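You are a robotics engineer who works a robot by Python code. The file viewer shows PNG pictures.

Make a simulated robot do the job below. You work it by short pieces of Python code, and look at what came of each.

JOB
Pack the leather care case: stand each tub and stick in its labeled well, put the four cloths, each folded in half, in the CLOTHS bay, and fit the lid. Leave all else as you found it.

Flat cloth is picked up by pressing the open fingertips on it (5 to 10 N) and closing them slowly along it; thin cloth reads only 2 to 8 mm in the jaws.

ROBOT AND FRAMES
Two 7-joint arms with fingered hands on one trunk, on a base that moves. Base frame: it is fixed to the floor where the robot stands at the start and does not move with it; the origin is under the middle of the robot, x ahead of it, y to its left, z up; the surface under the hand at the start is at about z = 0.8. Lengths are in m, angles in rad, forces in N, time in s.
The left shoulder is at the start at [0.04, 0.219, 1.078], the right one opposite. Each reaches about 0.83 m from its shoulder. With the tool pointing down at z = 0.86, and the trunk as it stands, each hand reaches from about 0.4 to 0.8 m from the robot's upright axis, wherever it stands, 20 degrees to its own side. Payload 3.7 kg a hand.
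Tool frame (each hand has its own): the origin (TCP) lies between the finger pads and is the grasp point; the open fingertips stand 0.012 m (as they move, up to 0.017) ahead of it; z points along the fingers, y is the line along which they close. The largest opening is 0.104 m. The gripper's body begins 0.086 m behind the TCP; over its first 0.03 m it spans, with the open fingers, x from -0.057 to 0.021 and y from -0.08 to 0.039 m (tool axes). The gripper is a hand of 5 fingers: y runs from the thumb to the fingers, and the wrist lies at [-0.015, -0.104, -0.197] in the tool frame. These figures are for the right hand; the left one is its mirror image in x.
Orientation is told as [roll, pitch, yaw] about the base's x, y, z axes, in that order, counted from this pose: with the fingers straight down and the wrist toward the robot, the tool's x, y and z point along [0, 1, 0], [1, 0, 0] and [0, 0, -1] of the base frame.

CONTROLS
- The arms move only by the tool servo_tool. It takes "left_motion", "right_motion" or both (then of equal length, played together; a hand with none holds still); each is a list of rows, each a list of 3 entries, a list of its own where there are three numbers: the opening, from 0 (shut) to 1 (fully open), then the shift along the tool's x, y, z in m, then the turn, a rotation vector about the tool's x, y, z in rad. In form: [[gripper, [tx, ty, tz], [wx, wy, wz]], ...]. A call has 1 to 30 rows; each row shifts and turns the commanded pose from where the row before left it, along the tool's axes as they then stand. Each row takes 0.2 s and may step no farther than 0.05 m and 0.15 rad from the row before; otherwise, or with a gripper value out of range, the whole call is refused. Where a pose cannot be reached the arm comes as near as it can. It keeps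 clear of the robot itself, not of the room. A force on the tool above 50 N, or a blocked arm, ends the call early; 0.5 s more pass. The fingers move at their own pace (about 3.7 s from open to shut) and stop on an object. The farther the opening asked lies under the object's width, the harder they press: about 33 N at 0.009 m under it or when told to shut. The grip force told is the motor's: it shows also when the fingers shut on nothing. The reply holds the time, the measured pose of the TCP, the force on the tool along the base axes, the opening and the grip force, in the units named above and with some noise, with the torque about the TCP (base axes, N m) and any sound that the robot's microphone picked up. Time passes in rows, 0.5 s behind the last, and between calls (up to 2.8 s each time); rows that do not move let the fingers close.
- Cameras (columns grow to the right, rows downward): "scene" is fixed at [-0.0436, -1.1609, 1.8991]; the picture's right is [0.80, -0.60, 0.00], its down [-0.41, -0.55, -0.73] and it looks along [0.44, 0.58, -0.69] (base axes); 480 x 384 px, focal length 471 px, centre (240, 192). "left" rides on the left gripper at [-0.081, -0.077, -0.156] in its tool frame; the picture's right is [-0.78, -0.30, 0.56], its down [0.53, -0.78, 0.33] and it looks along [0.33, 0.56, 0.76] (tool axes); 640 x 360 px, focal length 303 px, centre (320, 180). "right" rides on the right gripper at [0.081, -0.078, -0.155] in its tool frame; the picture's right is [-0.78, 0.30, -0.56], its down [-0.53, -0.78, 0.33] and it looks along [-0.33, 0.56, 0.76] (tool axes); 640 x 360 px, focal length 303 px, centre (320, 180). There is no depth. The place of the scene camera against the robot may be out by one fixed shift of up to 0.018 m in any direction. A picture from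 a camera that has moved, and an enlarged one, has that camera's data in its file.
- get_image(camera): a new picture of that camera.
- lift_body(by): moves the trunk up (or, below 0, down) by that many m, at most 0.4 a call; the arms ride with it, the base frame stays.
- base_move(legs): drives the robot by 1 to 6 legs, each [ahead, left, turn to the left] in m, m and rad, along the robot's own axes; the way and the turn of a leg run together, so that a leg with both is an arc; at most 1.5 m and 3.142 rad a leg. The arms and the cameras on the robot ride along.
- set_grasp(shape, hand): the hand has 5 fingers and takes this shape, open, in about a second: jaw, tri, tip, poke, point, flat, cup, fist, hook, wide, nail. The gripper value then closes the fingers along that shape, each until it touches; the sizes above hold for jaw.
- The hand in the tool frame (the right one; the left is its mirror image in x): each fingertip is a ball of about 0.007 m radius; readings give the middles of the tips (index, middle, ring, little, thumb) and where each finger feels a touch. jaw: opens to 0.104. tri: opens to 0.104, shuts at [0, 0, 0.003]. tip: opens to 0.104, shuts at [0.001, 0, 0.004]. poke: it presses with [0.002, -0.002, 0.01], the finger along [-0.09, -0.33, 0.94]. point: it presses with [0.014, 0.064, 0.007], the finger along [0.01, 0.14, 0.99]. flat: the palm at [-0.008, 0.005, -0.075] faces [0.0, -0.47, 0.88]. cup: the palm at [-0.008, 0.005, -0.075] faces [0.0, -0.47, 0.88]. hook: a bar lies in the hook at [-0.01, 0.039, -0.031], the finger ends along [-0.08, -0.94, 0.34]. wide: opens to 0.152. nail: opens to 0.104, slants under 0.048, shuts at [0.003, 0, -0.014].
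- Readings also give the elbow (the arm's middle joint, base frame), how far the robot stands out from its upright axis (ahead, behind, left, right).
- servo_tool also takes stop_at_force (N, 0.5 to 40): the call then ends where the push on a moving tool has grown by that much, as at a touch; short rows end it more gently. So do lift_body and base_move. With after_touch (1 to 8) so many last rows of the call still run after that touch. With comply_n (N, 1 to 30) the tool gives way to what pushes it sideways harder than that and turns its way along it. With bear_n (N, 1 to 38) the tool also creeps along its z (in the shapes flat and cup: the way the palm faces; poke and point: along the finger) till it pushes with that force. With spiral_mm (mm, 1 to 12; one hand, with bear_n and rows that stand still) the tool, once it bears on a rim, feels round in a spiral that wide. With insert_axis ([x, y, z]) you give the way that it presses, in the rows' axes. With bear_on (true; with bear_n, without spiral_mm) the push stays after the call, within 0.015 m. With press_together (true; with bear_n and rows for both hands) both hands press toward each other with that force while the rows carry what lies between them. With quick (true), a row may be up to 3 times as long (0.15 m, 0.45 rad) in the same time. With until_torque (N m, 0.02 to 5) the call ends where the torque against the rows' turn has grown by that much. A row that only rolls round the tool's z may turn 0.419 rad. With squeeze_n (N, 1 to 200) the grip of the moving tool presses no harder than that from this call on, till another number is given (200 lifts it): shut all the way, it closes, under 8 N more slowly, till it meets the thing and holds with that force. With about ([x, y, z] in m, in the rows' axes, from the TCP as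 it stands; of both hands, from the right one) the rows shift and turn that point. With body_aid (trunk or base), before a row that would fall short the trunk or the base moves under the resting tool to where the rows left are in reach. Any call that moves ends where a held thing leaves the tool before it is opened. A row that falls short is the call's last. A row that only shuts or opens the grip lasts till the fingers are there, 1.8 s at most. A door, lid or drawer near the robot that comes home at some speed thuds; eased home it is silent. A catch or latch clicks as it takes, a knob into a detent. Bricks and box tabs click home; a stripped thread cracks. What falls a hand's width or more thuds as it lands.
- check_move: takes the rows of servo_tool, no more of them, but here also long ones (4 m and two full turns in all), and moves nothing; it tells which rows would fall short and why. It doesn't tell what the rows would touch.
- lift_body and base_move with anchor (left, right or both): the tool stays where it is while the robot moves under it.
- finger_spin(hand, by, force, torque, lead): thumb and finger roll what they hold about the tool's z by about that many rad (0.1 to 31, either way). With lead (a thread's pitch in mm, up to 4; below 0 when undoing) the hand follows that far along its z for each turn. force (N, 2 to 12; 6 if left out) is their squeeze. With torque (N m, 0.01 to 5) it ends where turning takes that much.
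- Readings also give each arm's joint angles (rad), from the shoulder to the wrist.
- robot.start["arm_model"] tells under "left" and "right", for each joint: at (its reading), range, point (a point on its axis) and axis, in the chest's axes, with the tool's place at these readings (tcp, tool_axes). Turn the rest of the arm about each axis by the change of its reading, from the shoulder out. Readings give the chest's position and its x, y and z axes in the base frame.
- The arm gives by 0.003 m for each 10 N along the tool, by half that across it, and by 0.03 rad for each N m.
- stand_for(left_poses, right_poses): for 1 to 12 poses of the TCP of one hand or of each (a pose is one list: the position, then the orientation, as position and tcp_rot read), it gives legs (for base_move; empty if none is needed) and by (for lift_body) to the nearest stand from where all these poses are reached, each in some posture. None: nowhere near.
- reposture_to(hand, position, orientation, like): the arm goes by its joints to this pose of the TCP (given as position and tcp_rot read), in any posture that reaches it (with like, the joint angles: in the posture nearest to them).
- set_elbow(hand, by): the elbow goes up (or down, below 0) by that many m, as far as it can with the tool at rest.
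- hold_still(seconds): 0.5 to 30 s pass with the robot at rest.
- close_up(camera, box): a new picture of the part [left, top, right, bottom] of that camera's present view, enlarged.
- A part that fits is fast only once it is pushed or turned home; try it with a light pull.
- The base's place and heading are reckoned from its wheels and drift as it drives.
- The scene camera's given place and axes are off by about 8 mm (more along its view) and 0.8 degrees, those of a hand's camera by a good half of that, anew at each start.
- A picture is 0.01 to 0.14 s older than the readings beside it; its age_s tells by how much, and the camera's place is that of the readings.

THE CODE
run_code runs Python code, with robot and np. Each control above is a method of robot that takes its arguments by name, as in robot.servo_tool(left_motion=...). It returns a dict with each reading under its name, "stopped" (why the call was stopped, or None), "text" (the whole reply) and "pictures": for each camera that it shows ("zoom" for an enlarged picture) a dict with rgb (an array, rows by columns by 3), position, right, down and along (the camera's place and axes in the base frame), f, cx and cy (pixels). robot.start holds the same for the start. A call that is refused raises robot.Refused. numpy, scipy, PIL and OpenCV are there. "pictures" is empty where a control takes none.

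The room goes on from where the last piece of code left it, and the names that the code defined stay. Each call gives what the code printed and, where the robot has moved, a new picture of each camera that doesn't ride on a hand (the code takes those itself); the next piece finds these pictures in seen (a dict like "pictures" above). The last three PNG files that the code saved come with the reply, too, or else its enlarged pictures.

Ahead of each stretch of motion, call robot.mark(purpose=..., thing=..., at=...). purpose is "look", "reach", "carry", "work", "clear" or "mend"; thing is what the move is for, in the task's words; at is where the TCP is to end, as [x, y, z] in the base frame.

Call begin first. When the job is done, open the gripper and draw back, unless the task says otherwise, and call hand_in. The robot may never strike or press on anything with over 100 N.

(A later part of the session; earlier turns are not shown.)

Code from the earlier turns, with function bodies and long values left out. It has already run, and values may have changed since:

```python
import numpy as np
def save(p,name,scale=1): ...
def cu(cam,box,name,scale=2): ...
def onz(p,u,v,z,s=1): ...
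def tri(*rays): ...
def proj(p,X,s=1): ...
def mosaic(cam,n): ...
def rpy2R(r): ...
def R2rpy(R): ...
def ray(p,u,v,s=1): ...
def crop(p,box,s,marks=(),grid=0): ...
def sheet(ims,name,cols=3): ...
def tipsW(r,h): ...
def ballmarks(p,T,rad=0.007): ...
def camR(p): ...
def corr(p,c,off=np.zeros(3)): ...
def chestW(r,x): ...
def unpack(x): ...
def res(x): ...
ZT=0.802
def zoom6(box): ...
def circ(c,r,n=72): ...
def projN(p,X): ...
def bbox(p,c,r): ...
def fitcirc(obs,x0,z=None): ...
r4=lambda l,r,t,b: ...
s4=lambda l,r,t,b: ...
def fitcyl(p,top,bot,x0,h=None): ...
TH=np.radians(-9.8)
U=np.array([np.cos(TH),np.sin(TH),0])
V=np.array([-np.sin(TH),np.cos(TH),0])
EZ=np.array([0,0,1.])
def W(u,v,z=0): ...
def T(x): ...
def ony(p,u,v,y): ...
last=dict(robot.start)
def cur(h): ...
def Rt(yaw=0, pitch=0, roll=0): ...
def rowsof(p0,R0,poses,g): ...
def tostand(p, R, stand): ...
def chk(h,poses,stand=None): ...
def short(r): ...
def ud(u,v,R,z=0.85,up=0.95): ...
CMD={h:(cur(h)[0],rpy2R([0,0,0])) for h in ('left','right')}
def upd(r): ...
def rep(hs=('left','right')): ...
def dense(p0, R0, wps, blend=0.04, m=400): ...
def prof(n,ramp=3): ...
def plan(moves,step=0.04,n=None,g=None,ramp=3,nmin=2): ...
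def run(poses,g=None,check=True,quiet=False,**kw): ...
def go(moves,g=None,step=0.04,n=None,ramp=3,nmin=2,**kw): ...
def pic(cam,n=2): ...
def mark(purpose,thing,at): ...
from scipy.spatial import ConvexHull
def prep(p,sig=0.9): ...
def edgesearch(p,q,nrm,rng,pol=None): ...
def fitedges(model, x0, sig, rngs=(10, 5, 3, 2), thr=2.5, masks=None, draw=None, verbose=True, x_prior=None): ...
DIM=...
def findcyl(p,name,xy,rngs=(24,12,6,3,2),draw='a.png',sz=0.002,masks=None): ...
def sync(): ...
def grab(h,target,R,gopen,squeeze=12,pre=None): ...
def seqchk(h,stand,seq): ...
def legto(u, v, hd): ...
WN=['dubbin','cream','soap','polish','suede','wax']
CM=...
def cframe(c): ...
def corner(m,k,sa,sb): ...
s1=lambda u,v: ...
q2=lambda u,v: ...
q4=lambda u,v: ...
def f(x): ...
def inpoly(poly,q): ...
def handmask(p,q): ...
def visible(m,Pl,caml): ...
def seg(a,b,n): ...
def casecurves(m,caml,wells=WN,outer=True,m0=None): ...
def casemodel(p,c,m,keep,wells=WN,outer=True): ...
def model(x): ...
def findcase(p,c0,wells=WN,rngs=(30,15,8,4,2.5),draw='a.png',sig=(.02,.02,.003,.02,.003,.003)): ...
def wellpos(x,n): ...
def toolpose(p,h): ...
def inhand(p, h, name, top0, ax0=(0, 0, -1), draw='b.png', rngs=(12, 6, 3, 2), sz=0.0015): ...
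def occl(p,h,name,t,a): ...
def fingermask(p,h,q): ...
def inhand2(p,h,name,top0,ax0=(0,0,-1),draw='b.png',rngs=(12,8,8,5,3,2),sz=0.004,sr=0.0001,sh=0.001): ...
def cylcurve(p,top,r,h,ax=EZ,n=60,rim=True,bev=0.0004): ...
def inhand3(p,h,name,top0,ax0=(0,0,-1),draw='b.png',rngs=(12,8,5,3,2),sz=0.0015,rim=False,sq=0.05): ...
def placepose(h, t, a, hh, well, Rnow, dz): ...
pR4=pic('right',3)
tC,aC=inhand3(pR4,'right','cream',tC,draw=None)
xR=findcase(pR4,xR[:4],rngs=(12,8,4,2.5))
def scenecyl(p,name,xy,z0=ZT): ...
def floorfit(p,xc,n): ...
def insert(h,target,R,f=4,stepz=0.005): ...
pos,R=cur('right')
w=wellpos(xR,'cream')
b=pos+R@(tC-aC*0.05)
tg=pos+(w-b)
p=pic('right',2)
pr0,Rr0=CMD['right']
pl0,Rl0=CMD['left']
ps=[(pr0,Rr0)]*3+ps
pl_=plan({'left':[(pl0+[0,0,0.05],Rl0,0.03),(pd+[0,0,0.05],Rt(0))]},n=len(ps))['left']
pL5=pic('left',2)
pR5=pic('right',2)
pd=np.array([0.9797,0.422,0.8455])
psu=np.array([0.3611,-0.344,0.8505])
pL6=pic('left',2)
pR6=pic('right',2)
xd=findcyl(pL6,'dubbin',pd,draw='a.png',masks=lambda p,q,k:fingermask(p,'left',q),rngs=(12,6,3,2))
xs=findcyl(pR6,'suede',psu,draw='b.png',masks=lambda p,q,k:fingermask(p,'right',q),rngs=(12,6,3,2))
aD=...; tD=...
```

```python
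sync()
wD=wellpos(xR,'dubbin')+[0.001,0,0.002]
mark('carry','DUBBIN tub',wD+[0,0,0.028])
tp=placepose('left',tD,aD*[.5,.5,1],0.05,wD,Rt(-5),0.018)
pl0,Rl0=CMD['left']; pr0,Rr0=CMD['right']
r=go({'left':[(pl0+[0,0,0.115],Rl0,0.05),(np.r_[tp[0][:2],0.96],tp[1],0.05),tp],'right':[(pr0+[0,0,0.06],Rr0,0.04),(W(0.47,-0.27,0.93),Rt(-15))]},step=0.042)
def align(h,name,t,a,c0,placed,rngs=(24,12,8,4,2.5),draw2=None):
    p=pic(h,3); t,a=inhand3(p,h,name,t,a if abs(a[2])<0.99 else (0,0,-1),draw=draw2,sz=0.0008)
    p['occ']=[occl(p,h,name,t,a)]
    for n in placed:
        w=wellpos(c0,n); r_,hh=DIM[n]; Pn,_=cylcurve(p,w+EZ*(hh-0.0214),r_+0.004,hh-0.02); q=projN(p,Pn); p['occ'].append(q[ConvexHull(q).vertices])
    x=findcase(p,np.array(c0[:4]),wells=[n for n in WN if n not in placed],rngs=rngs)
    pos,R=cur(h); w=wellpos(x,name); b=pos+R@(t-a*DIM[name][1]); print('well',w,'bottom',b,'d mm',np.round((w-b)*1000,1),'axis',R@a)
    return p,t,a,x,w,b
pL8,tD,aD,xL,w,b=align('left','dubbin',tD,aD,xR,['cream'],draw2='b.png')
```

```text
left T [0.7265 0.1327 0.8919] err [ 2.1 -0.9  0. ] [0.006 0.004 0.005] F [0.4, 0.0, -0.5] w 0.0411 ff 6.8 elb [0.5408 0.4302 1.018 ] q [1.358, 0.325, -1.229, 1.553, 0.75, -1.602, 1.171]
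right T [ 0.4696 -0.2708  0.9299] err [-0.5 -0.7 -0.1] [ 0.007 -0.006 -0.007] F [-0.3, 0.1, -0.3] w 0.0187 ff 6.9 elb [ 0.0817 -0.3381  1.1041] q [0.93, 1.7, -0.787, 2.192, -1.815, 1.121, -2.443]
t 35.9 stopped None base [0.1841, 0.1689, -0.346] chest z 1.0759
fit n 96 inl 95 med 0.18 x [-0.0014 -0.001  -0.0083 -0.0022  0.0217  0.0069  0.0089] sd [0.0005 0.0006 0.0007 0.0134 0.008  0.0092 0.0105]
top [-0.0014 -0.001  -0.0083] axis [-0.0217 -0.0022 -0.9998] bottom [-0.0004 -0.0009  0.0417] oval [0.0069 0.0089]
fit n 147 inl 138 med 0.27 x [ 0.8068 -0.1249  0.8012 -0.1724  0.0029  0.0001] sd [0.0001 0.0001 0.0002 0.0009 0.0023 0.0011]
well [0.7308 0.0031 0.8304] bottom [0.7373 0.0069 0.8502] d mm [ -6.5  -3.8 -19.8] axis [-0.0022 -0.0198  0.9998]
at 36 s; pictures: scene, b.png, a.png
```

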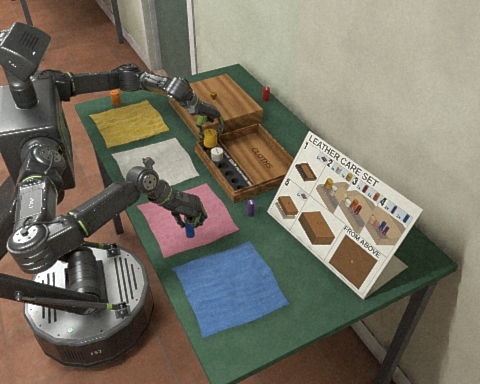

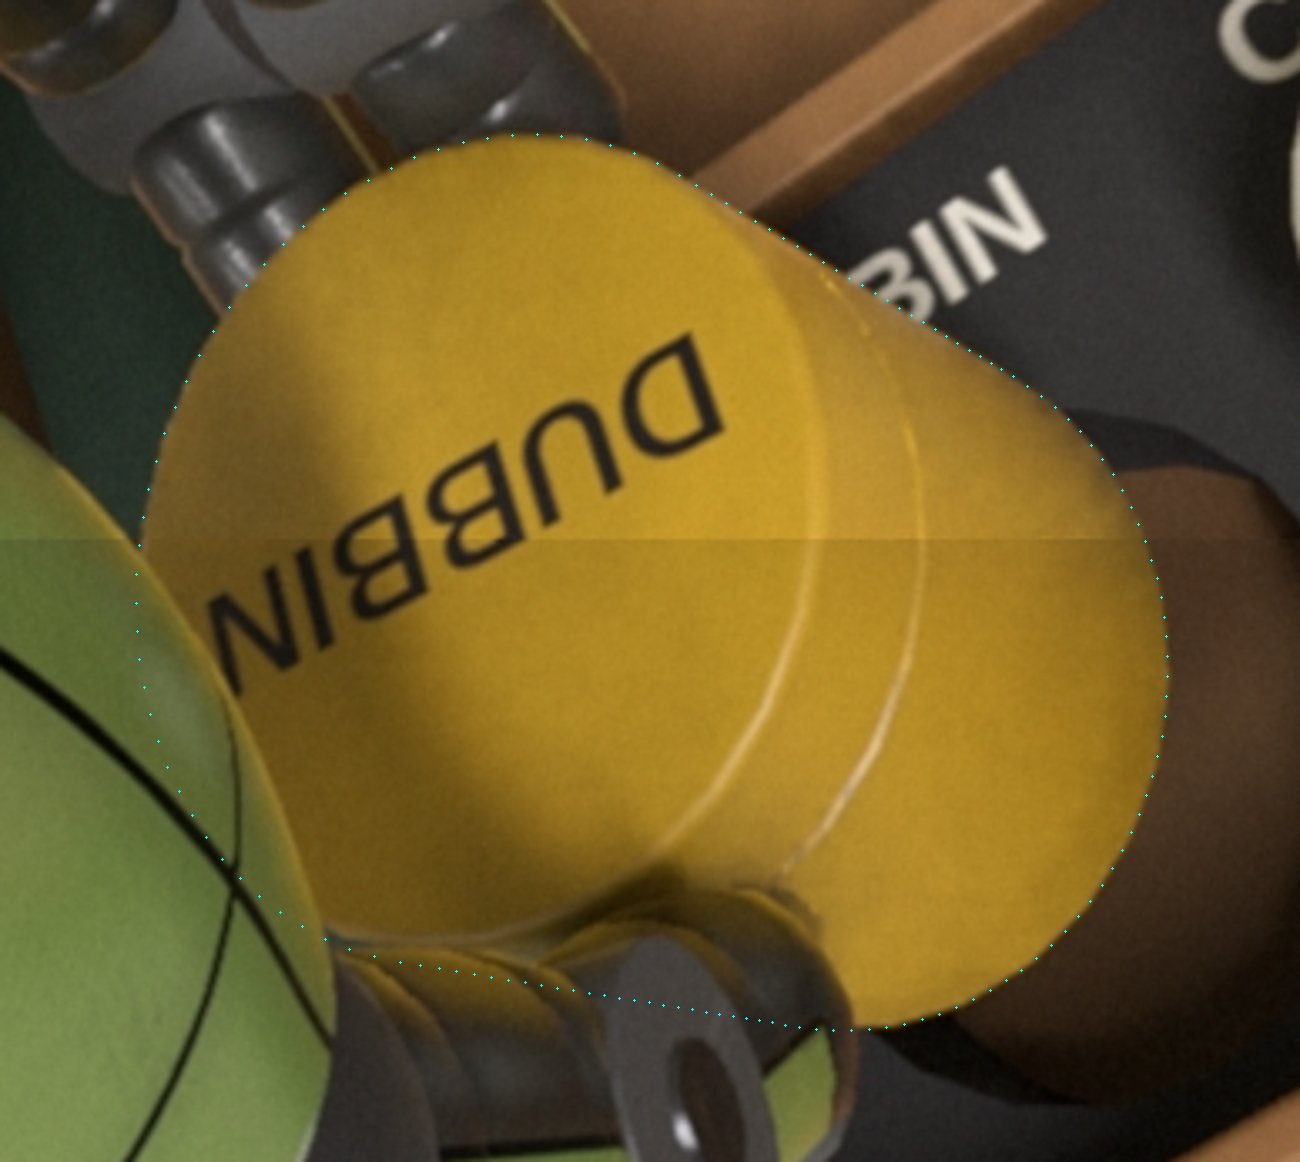

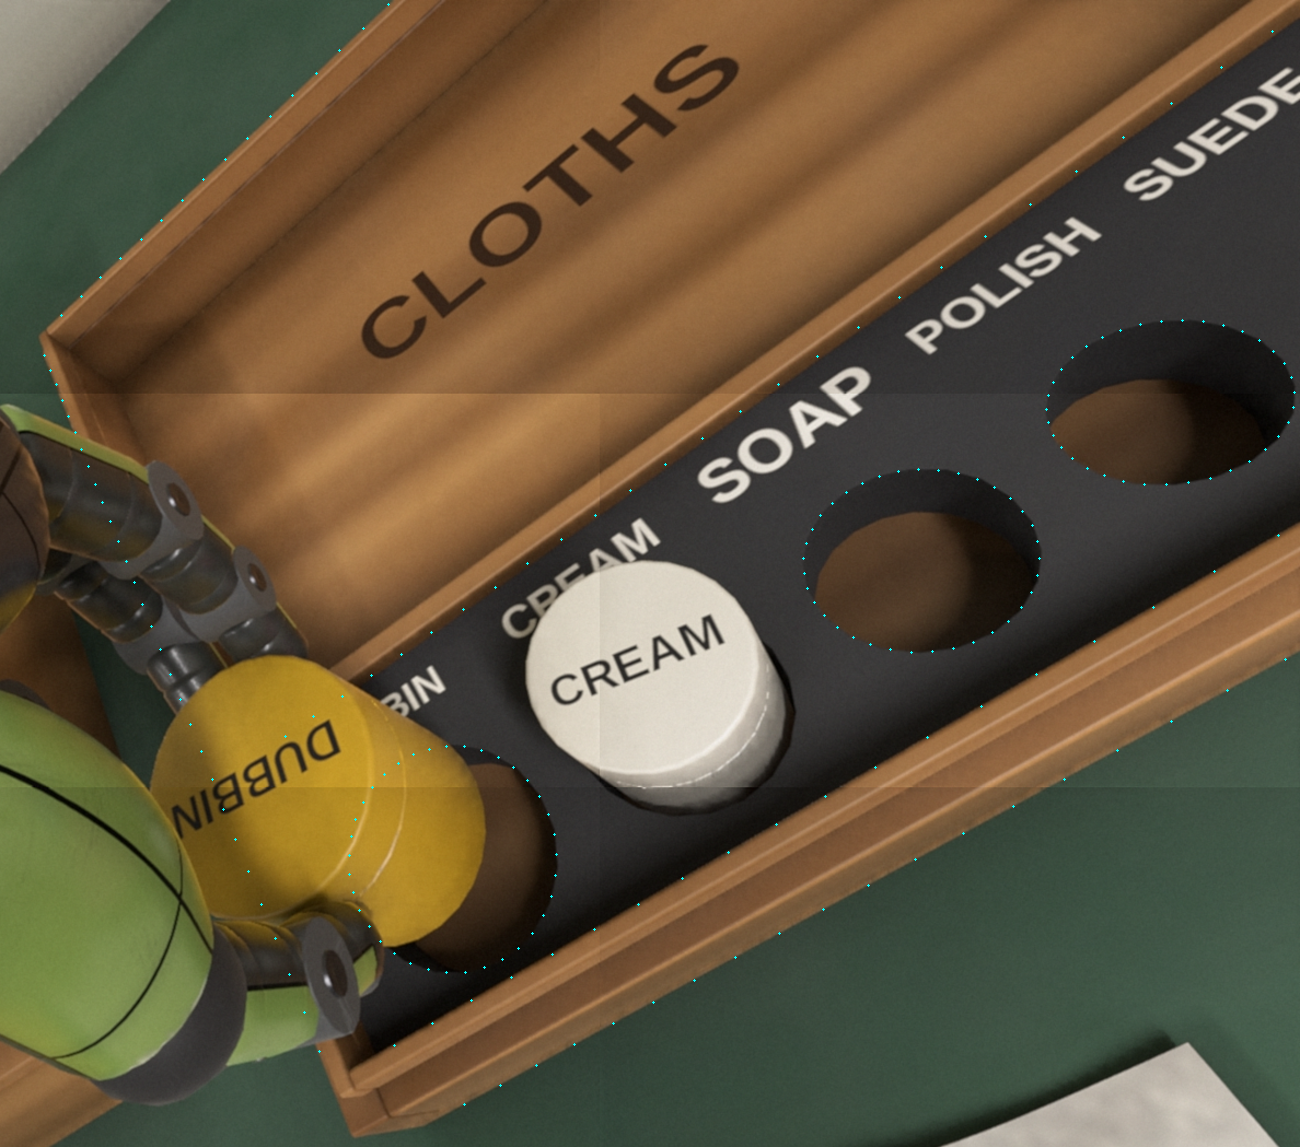

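```python
def ovalfit(p,name,w,draw=None):
    r,hh=DIM[name]; A=np.linspace(0,2*np.pi,80,endpoint=False)
    def m(x):
        M=np.array([[1+x[3],x[5]],[x[5],1+x[4]]]); c=np.c_[np.cos(A),np.sin(A)]@M*r; t=np.c_[-np.sin(A),np.cos(A)]@M
        return [(p,np.c_[c+x[:2],0*A+x[2]],np.c_[t,0*A])]
    return fitedges(m,[w[0],w[1],w[2]-0.0214+hh,0,0,0],[.003,.003,.001,.05,.05,.05],(10,6,3,2),draw=draw)
ovalfit(pL8,'cream',wellpos(xL,'cream'),draw='c.png')
def lower_and_insert(h,name,t,a,xc,w,placed,depth,R=None):
    sync(); hh=DIM[name][1]
    tp=placepose(h,t,a,hh,w,CMD[h][1] if R is None else R,0.004)
    go({h:[tp]},step=0.012,ramp=2)
    p,t,a,xc,w,b=align(h,name,t,a,xc,placed,rngs=(10,6,4,2.5))
    if np.linalg.norm((w-b)[:2])>0.0025: print('not aligned'); return p,t,a,xc,w,b
    pos,R=cur(h); tg=pos+(w-b)-EZ*depth
    insert(h,tg,R); print('depth mm',(w[2]-(cur(h)[0]+cur(h)[1]@(t-a*hh))[2])*1000)
    return p,t,a,xc,w,b
aD=np.array([-0.012,-0.001,-1.]); tD=np.array([-0.001,-0.001,-0.0083])
pL9,tD,aD,xL,w,b=lower_and_insert('left','dubbin',tD,aD,xL,w,['cream'],0.015)
save(pic('left',2),'b.png')
```

```text
fit n 58 inl 47 med 0.48 x [ 0.7209 -0.0549  0.8592  0.0942  0.0281 -0.0043] sd [0.0004 0.0001 0.001  0.0084 0.0087 0.0044]
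left T [0.7201 0.1285 0.8753] err [-0.5  0.4 -0.8] [-0.    -0.001  0.   ] F [0.5, 0.1, -0.9] w 0.0411 ff 6.9 elb [0.5385 0.432  1.007 ] q [1.323, 0.326, -1.241, 1.58, 0.719, -1.585, 1.204]
t 36.7 stopped None base [0.1841, 0.1689, -0.346] chest z 1.0759
fit n 92 inl 89 med 0.18 x [-0.001  -0.0006 -0.0084  0.0067  0.0147  0.0038  0.0091] sd [0.0005 0.0006 0.0007 0.0131 0.0085 0.0089 0.011 ]
top [-0.001  -0.0006 -0.0084] axis [-0.0147  0.0067 -0.9999] bottom [-0.0003 -0.001   0.0416] oval [0.0038 0.0091]
fit n 134 inl 130 med 0.3 x [ 0.8069 -0.1248  0.801  -0.173   0.0028  0.0002] sd [0.0001 0.0001 0.0002 0.0009 0.0021 0.0012]
well [0.7309 0.0032 0.8302] bottom [0.7304 0.0036 0.8337] d mm [ 0.5 -0.4 -3.5] axis [ 0.0058 -0.0043  1.    ]
left T [0.7208 0.1285 0.8574] err [0.1 0.2 0.6] [0.001 0.002 0.   ] F [-0.2, 0.3, -0.7] w 0.0411 ff 7.1 elb [0.5362 0.4326 0.9978] q [1.29, 0.33, -1.255, 1.574, 0.691, -1.557, 1.211]
t 38.0 stopped None base [0.1841, 0.1689, -0.346] chest z 1.0759
depth mm 14.379858770064757
at 38 s; pictures: scene, c.png, a.png, b.png
```

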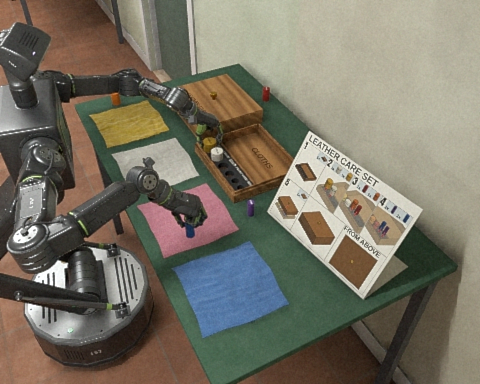

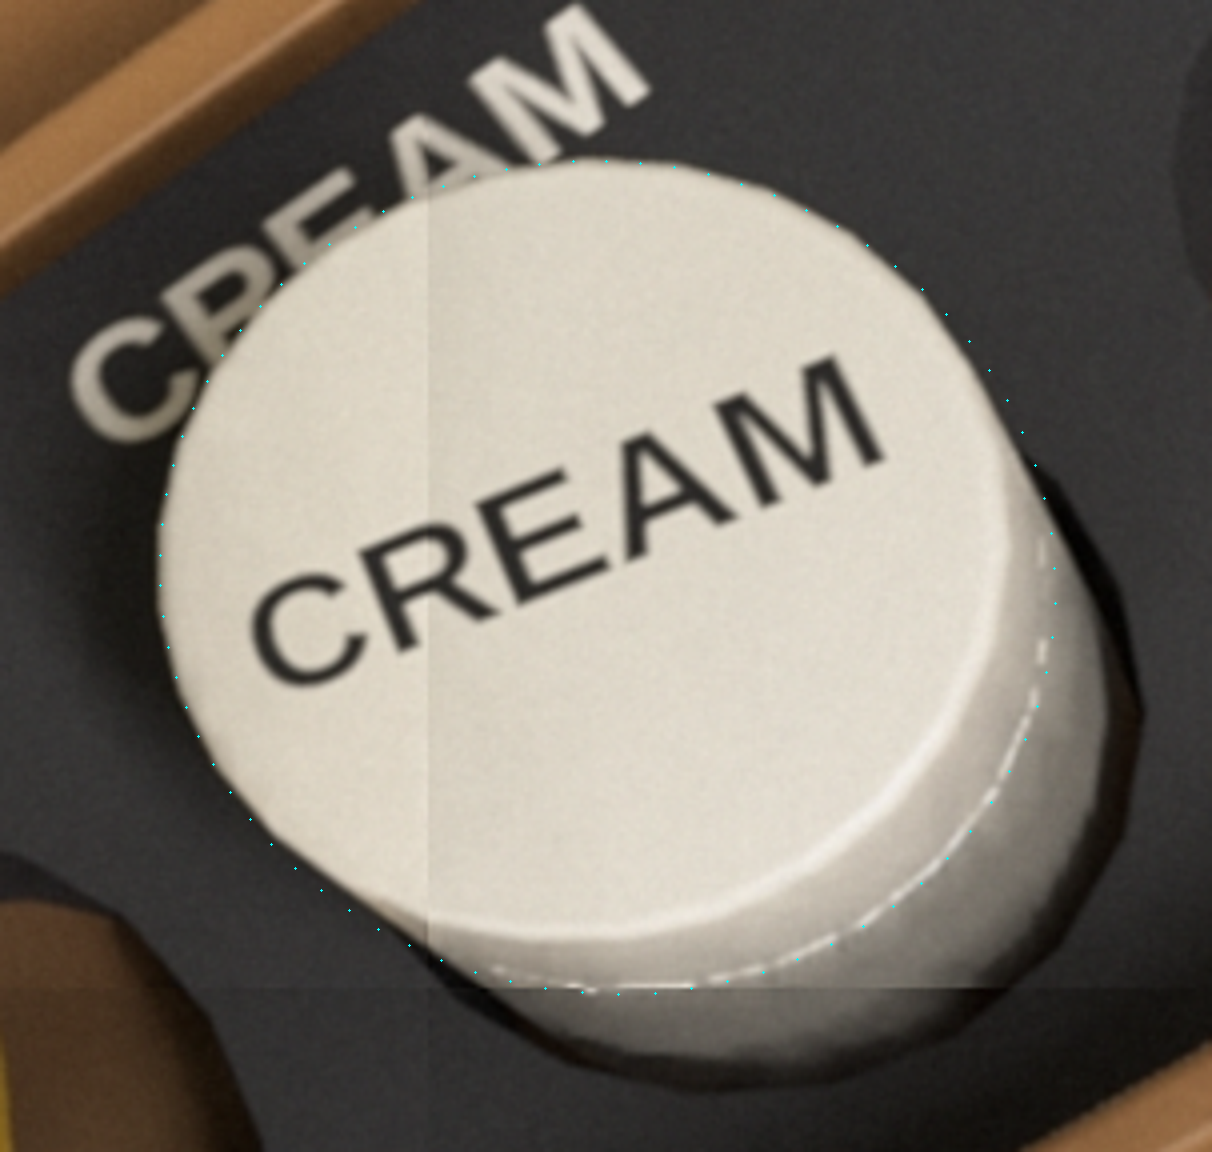

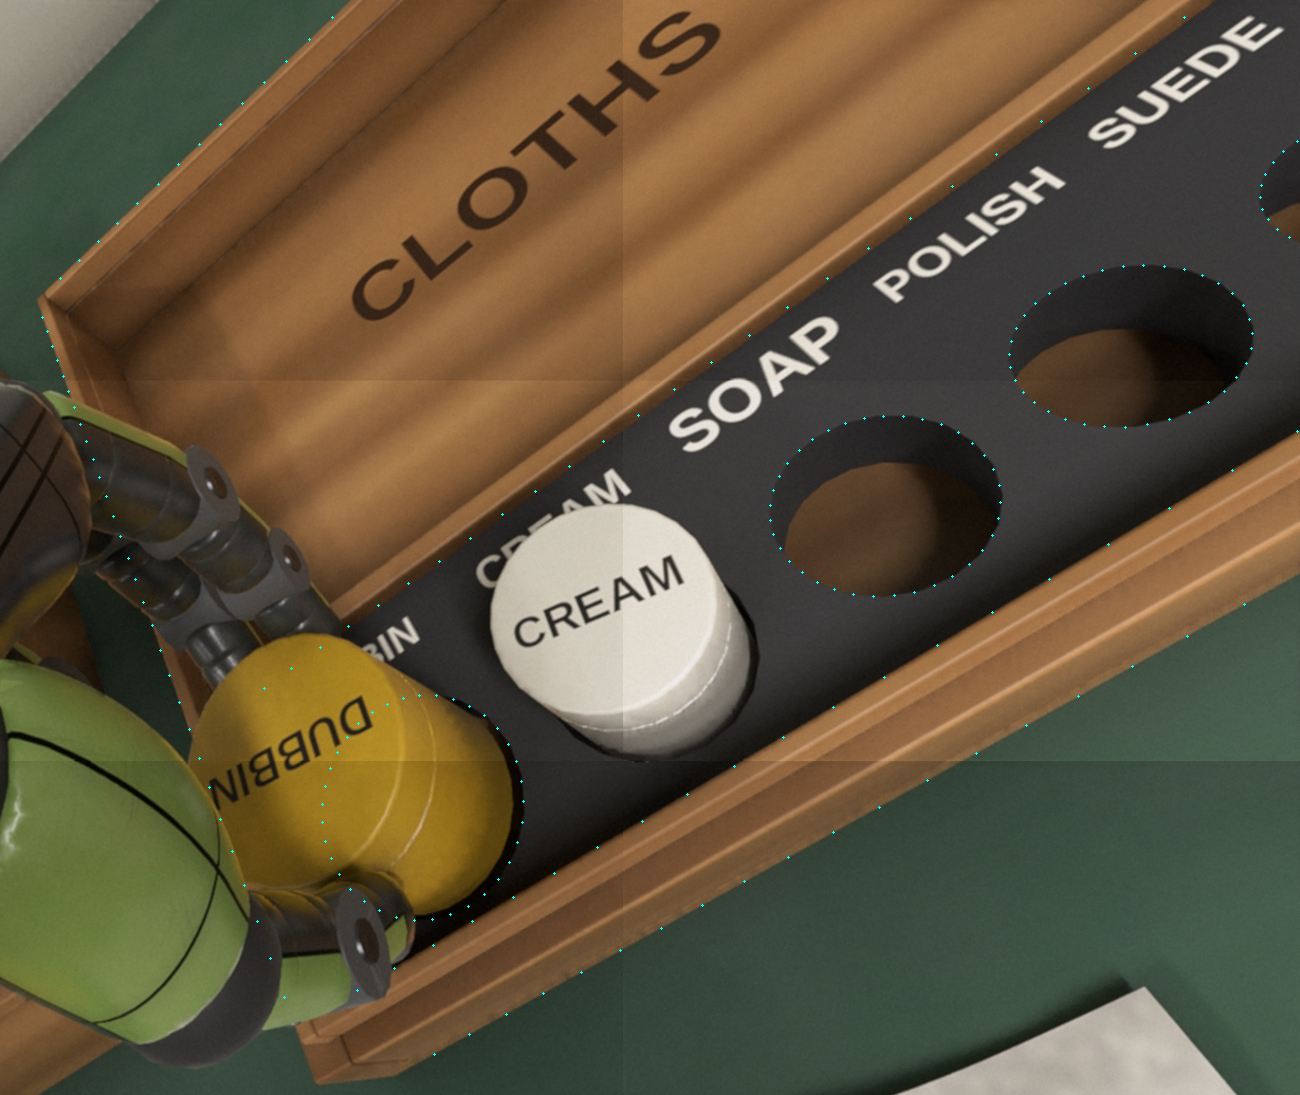

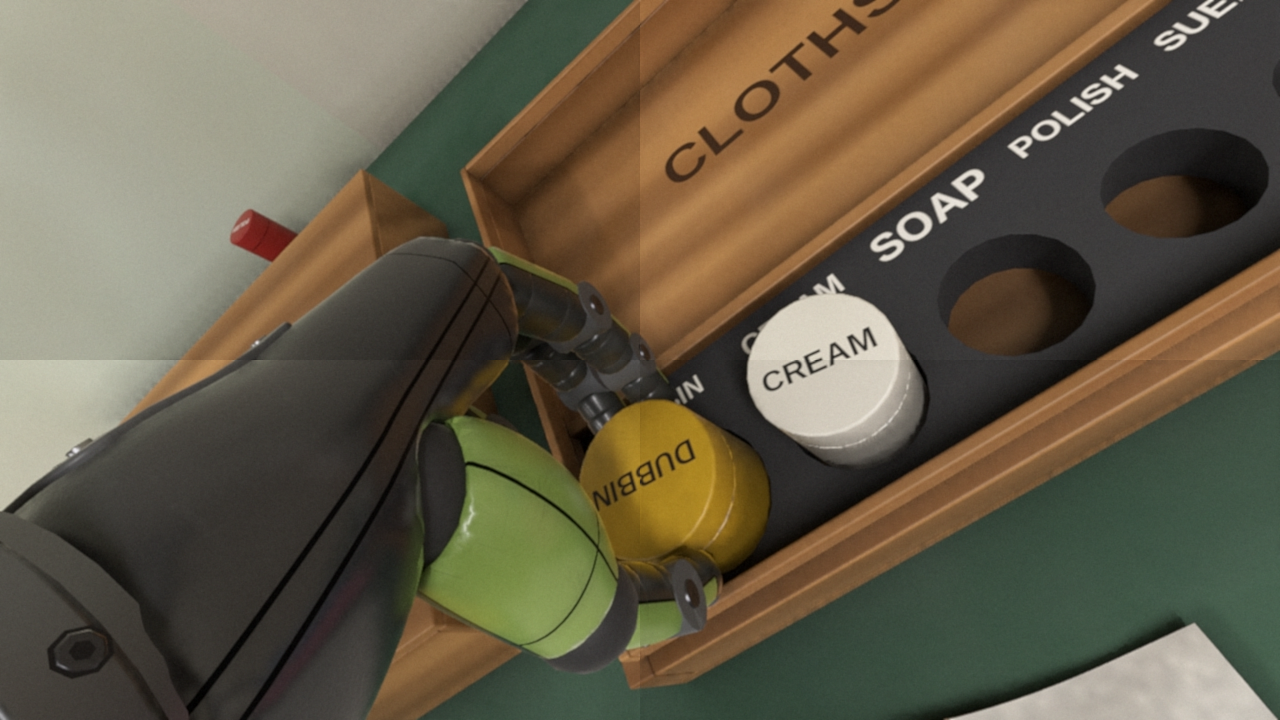

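```python
def release_to(h,gopen,wps,up=0.06,wait=3,other=None,og=None,gend=None,step=0.045):
    sync(); p0,R0_=CMD[h]
    ps=[(p0,R0_)]*wait+plan({h:[(p0+[0,0,up],R0_,0.035)]+wps},step=step)[h]
    gs=[gopen]*len(ps)
    if gend is not None: gs=[gopen]*(wait+3)+[gend]*(len(ps)-wait-3)
    P_={h:ps}; g={h:gs}
    if other:
        o='left' if h=='right' else 'right'; P_[o]=plan({o:other},n=len(ps))[o]
        if og is not None: g[o]=og
    return run(P_,g)
def pick(h,name,p_guess,R,gopen,below=0.011,zfix=None,squeeze=7,draw=('a.png','b.png'),rngs=(30,15,8,4,2)):
    # look from the hover pose, lower, confirm, close
    mk=lambda p,q,k:fingermask(p,h,q)
    p=pic(h,2); x=findcyl(p,name,p_guess,draw=draw[0],masks=mk,rngs=rngs); hh=DIM[name][1]
    zb=0.5*(x[2]+ZT) if zfix is None else zfix
    o,d=p['position'],(x+EZ*hh/2-p['position']); x=o+d*(zb+hh/2-o[2])/d[2]-EZ*hh/2
    tg=np.r_[x[:2],zb+hh-below]-R@np.array([0,0,0.0035]); print('grasp at',tg,T(tg))
    if np.linalg.norm(tg[:2]-cur(h)[0][:2])>0.02: print('far off'); return None
    sync(); mark('reach',name.upper()+(' tub' if hh<0.055 else ' stick'),tg); go({h:[(tg,R)]},g={h:gopen},step=0.022)
    p=pic(h,2); x2=findcyl(p,name,x,draw=draw[0],masks=mk,rngs=(12,6,3,2))
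    pos,Rn=cur(h); e=x2[:2]-(pos+Rn@np.array([0,0,0.0035]))[:2]; print('off',e)
    if np.linalg.norm(e)>0.004 or FITQ[0]<0.6: print('not between the fingers'); return None
    sync(); r=run({h:[CMD[h]]*2},{h:0},squeeze_n=squeeze); print(last[h+'_fingertips'],r.get(h+'_touch'))
    p=pic(h,3); pos,Rn=cur(h); t0=Rn.T@(np.r_[x2[:2],zb+hh]-pos)
    return inhand3(p,h,name,t0,Rn.T@EZ,draw=draw[1],rngs=(20,12,8,5,3,2),sz=0.001)
# record the share of model points that found an edge
FITQ=[1.0]
_fe=fitedges
def fitedges(model,x0,sig,rngs=(10,5,3,2),thr=2.5,masks=None,draw=None,verbose=True,x_prior=None):
    x=_fe(model,x0,sig,rngs,thr,masks,draw,verbose,x_prior); good=0;tot=0
    for k,m in enumerate(model(x)):
        p,Pn,Tn=m[:3]; q=projN(p,Pn); t=projN(p,Pn+Tn*1e-4)-q; t/=np.linalg.norm(t,axis=1)[:,None]; nr=np.c_[-t[:,1],t[:,0]]
        dd,s=edgesearch(p,q,nr,3); ok=np.ones(len(q),bool) if masks is None else ~masks(p,q,k)
        ok&=(q[:,0]>3)&(q[:,1]>3)&(q[:,0]<p['rgb'].shape[1]-3)&(q[:,1]<p['rgb'].shape[0]-3)
        good+=(ok&(s>thr)&(abs(dd)<1.2)).sum(); tot+=ok.sum()
    FITQ[0]=good/max(tot,1); 
    if verbose: print('  quality',round(FITQ[0],2))
    return x
pso=np.array([0.618,0.5386,0.848])
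mark('clear','DUBBIN tub',W(0.72,0.13,0.92))
r=release_to('left',0.58,[(W(0.60,0.45,0.93),Rt(10),0.15),(pso+[0,0,0.06],Rt(20))],up=0.07)
res=pick('left','soap',pso,Rt(20),0.52)
if res: tSo,aSo=res
```

```text
left T [0.5189 0.6356 0.9072] err [ 1.5 -0.6 -0.8] [-0.     0.002 -0.003] F [0.5, 0.2, -0.1] w 0.0602 ff 0.0 elb [0.1393 0.698  1.1489] q [1.143, 2.154, -1.22, 2.307, 1.237, -0.953, 0.904]
t 43.8 stopped None base [0.1841, 0.1689, -0.346] chest z 1.0766
fit n 100 inl 92 med 0.23 x [0.6162 0.5368 0.8044] sd [0.0002 0.0003 0.0008]
  quality 0.86
grasp at [0.6165 0.5372 0.8487] [0.5161 0.6343 0.8487]
left T [0.5158 0.6345 0.8483] err [-0.2  0.2 -0.4] [-0.     0.002 -0.001] F [0.0, 0.3, 0.1] w 0.0541 ff 0.1 elb [0.1515 0.7032 1.143 ] q [1.122, 2.11, -1.431, 2.316, 0.981, -0.826, 1.065]
t 45.1 stopped None base [0.1841, 0.1689, -0.346] chest z 1.0766
fit n 87 inl 82 med 0.25 x [0.6165 0.5367 0.8027] sd [0.0002 0.0003 0.0005]
  quality 0.84
off [ 0.0002 -0.0007]
left T [0.5161 0.6342 0.8485] err [ 0.2 -0.3  0.2] [0. 0. 0.] F [-0.2, 0.3, 0.1] w 0.0282 ff 5.5 elb [0.1515 0.7032 1.143 ] q [1.122, 2.108, -1.429, 2.318, 0.981, -0.827, 1.066]
t 47.2 stopped None base [0.1841, 0.1689, -0.346] chest z 1.0766
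[[-0.0089, 0.0203, 0.0043], [0.0096, 0.021, 0.0038], [0.0234, -0.0073, -0.0623], [0.0364, -0.0079, -0.0679], [-0.0008, -0.0247, 0.0024]] [[-0.0078, 0.0154, 0.0039], [0.0052, 0.0165, 0.004], None, None, [0.0008, -0.0193, 0.0029]]
fit n 102 inl 102 med 0.13 x [-0.0009 -0.0015 -0.0077 -0.0038  0.0162  0.007   0.0058] sd [0.0006 0.0006 0.0009 0.0096 0.0066 0.0102 0.011 ]
  quality 1.0
top [-0.0009 -0.0015 -0.0077] axis [-0.0162 -0.0058 -0.9999] bottom [-0.0001 -0.0011  0.0453] oval [0.007  0.0058]
at 47 s; pictures: scene, a.png, b.png
```

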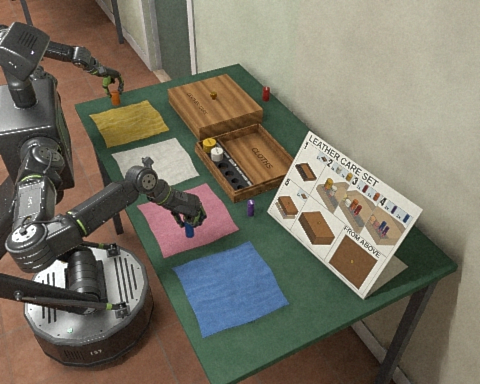

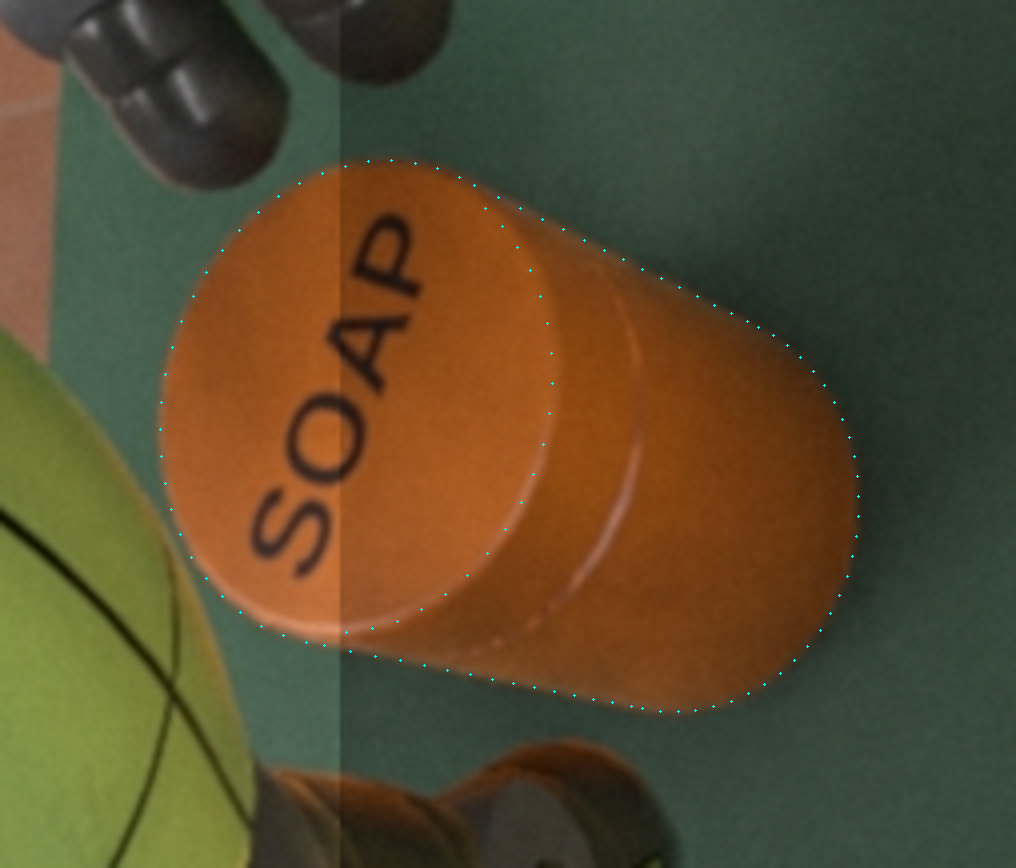

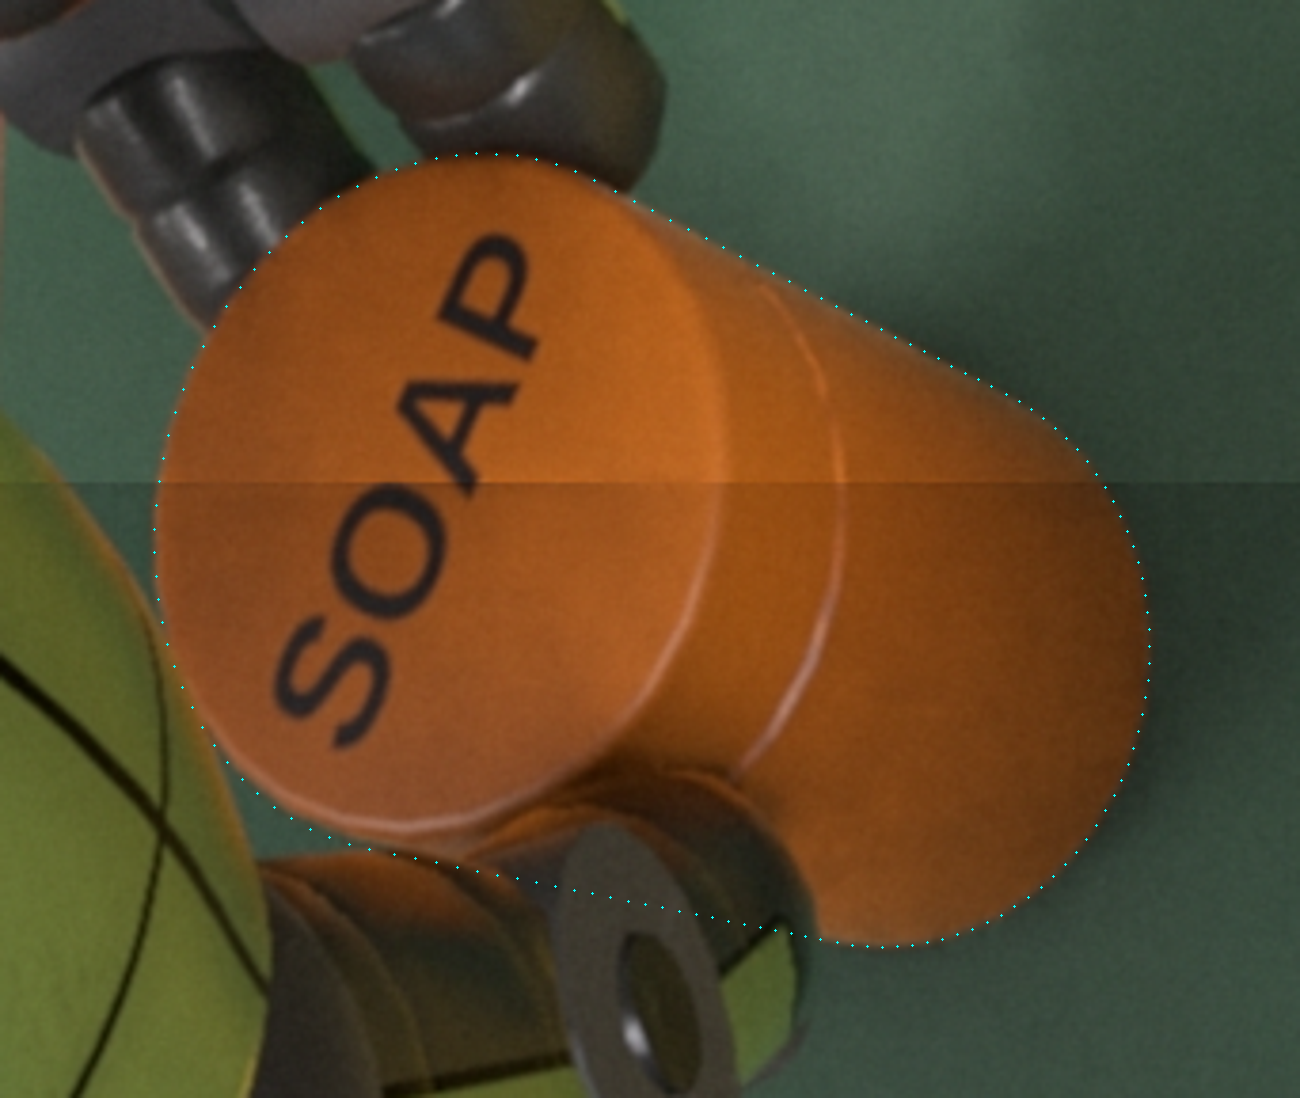

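```python
S3=pic('scene',4)
cp=np.array(last['chest position']); ca=np.array(last['chest axes'])
mk=[tuple(proj(S3,cp+ca.T@np.array(a))) for a in [(0.1,-0.12,0.1),(0.1,-0.12,-0.1),(-0.1,-0.12,0.1),(0.1,0.12,0.1),(0,-0.1,-0.22),(0.07,-0.1,-0.22),(0,-0.1,-0.29)]]
crop(S3,(0,50,700,1400),1.1,mk,50).save('a.png')
w=wellpos(xL,'cream'); r_,hh=DIM['cream']
def m(x):
    c=np.array([x[0],x[1],x[2]]); M=np.eye(3)+x[3]*np.outer(U,U)+x[4]*np.outer(V,V)
    A=np.linspace(0,2*np.pi,80,endpoint=False); Pn=np.c_[np.cos(A),np.sin(A),0*A]*(r_-0.0002); return [(pL9,Pn@M.T+c,np.c_[-np.sin(A),np.cos(A),0*A])]
fitedges(m,[w[0]+0.0012,w[1]+0.0005,w[2]+0.0286,0,0],[.003,.003,.0005,.05,.05],(4,3,2),draw='b.png')
```

```text
fit n 75 inl 71 med 0.25 x [ 0.7227 -0.0549  0.8587  0.0199  0.0266] sd [0.0002 0.0001 0.0005 0.0053 0.0049]
  quality 0.92
at 47 s; pictures: a.png, b.png
```

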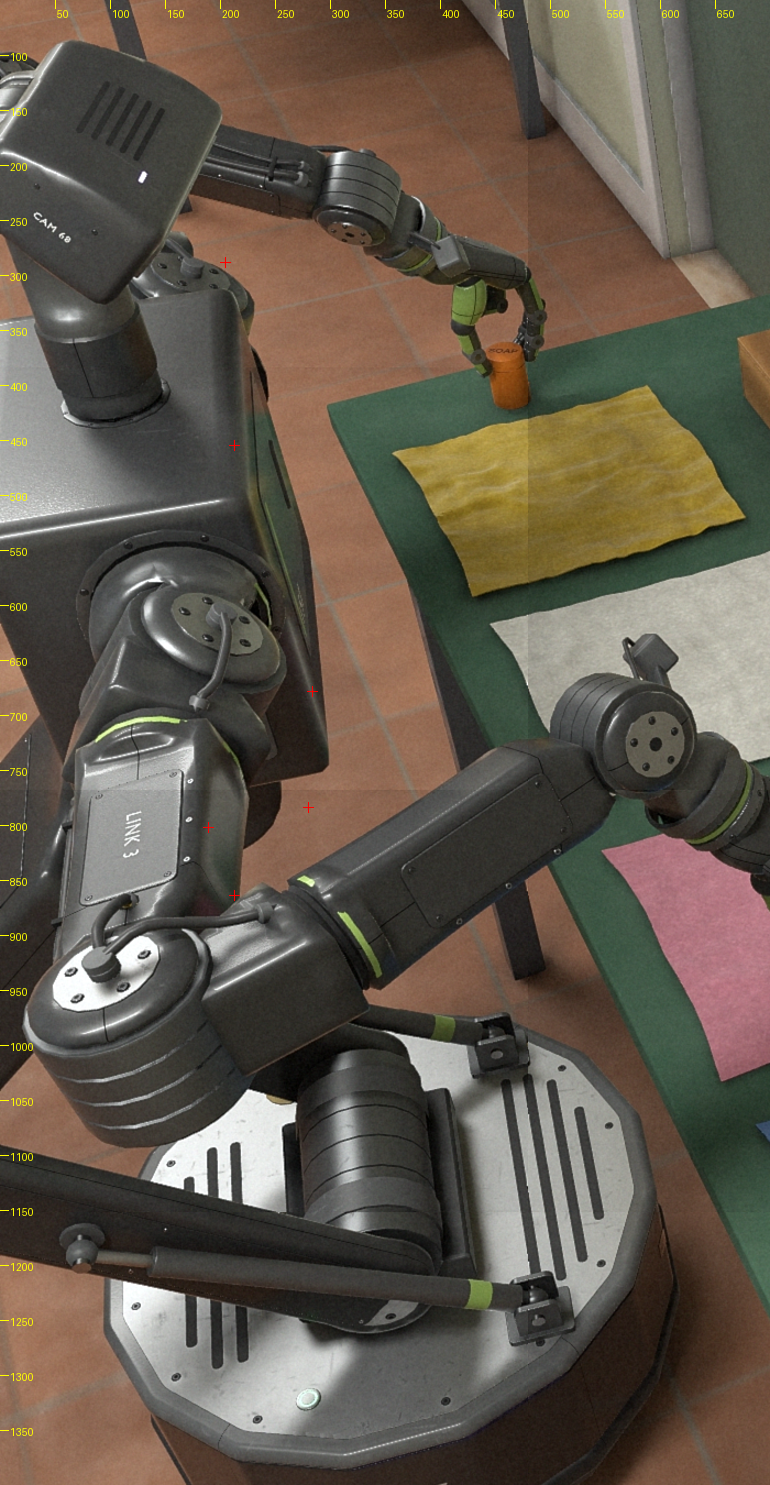

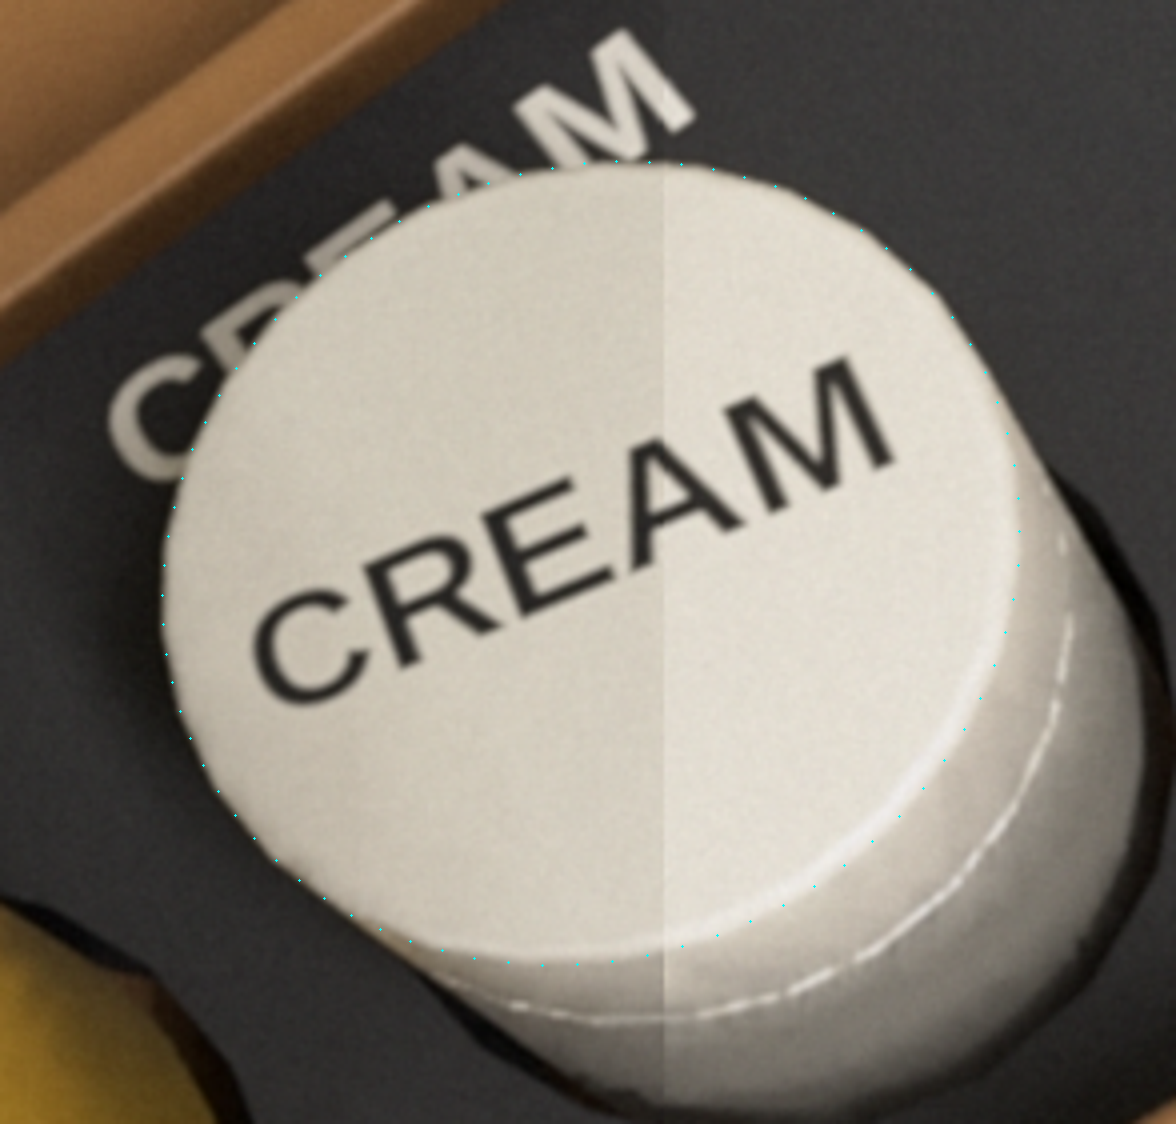

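```python
SB=(0.2,0.18,-35,0)
sync(); pl0,Rl0=CMD['left']
wS=wellpos(xL,'soap'); mark('carry','SOAP tub',wS+[0,0,0.03])
tl=tostand(np.r_[wS[:2],0.93],Rt(-10),SB); print(T(tl[0]))
r=go({'left':[(pl0+[0,0,0.085],Rl0,0.05),tl]},step=0.045)
r=upd(robot.base_move(legs=[legto(*SB[:3])],anchor='right')); sync(); rep(); print(r['stands out'],T([*last['robot x, y, heading'][:2],0]),np.degrees(last['robot x, y, heading'][2]-TH))
pL10,tSo,aSo,xL,w,b=align('left','soap',tSo,aSo,xL,['cream','dubbin'],rngs=(36,20,12,8,4,2.5))
```

```text
[0.6928 0.2685 0.93  ]
left T [0.693  0.2691 0.9305] err [0.3 0.6 0.5] [-0.002 -0.005  0.001] F [0.0, 0.0, -0.5] w 0.0265 ff 7.3 elb [0.5178 0.533  1.0509] q [1.452, 0.661, -1.246, 1.897, 0.885, -1.834, 1.477]
t 51.1 stopped None base [0.1841, 0.1689, -0.348] chest z 1.0754
left T [0.7224 0.0234 0.9302] err [0. 0. 0.] [0. 0. 0.] F [0.1, 0.2, -0.4] w 0.0252 ff 6.7 elb [0.6705 0.336  1.0519] q [1.447, 0.663, -1.248, 1.902, 0.883, -1.833, 1.48]
right T [ 0.4726 -0.2667  0.9301] err [0. 0. 0.] [0. 0. 0.] F [-0.4, 0.3, -0.2] w 0.017 ff 6.4 elb [ 0.1111 -0.3371  1.0091] q [1.133, 0.969, -0.846, 2.065, -2.007, 1.457, -2.553]
t 55.4 stopped None base [0.2265, 0.1419, -0.773] chest z 1.0776
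[0.57, 0.39, 0.47, 0.55] [0.199  0.1784 0.    ] -34.48963756361263
fit n 100 inl 98 med 0.11 x [-0.0013 -0.0018 -0.0077 -0.0162  0.0295  0.0036 -0.0009] sd [0.0005 0.0005 0.0008 0.0096 0.0061 0.0107 0.0108]
  quality 0.98
top [-0.0013 -0.0018 -0.0077] axis [-0.0295 -0.0162 -0.9994] bottom [ 0.0003 -0.001   0.0453] oval [ 0.0036 -0.0009]
fit n 224 inl 209 med 0.25 x [ 0.8067 -0.1248  0.8013 -0.1741  0.0009  0.0011] sd [0.0001 0.0001 0.0003 0.0007 0.0021 0.0013]
  quality 0.91
well [ 0.7116 -0.1065  0.8303] bottom [ 0.7151 -0.0994  0.8849] d mm [ -3.5  -7.1 -54.6] axis [-0.0271 -0.0197  0.9994]
at 55 s; pictures: scene, a.png
```

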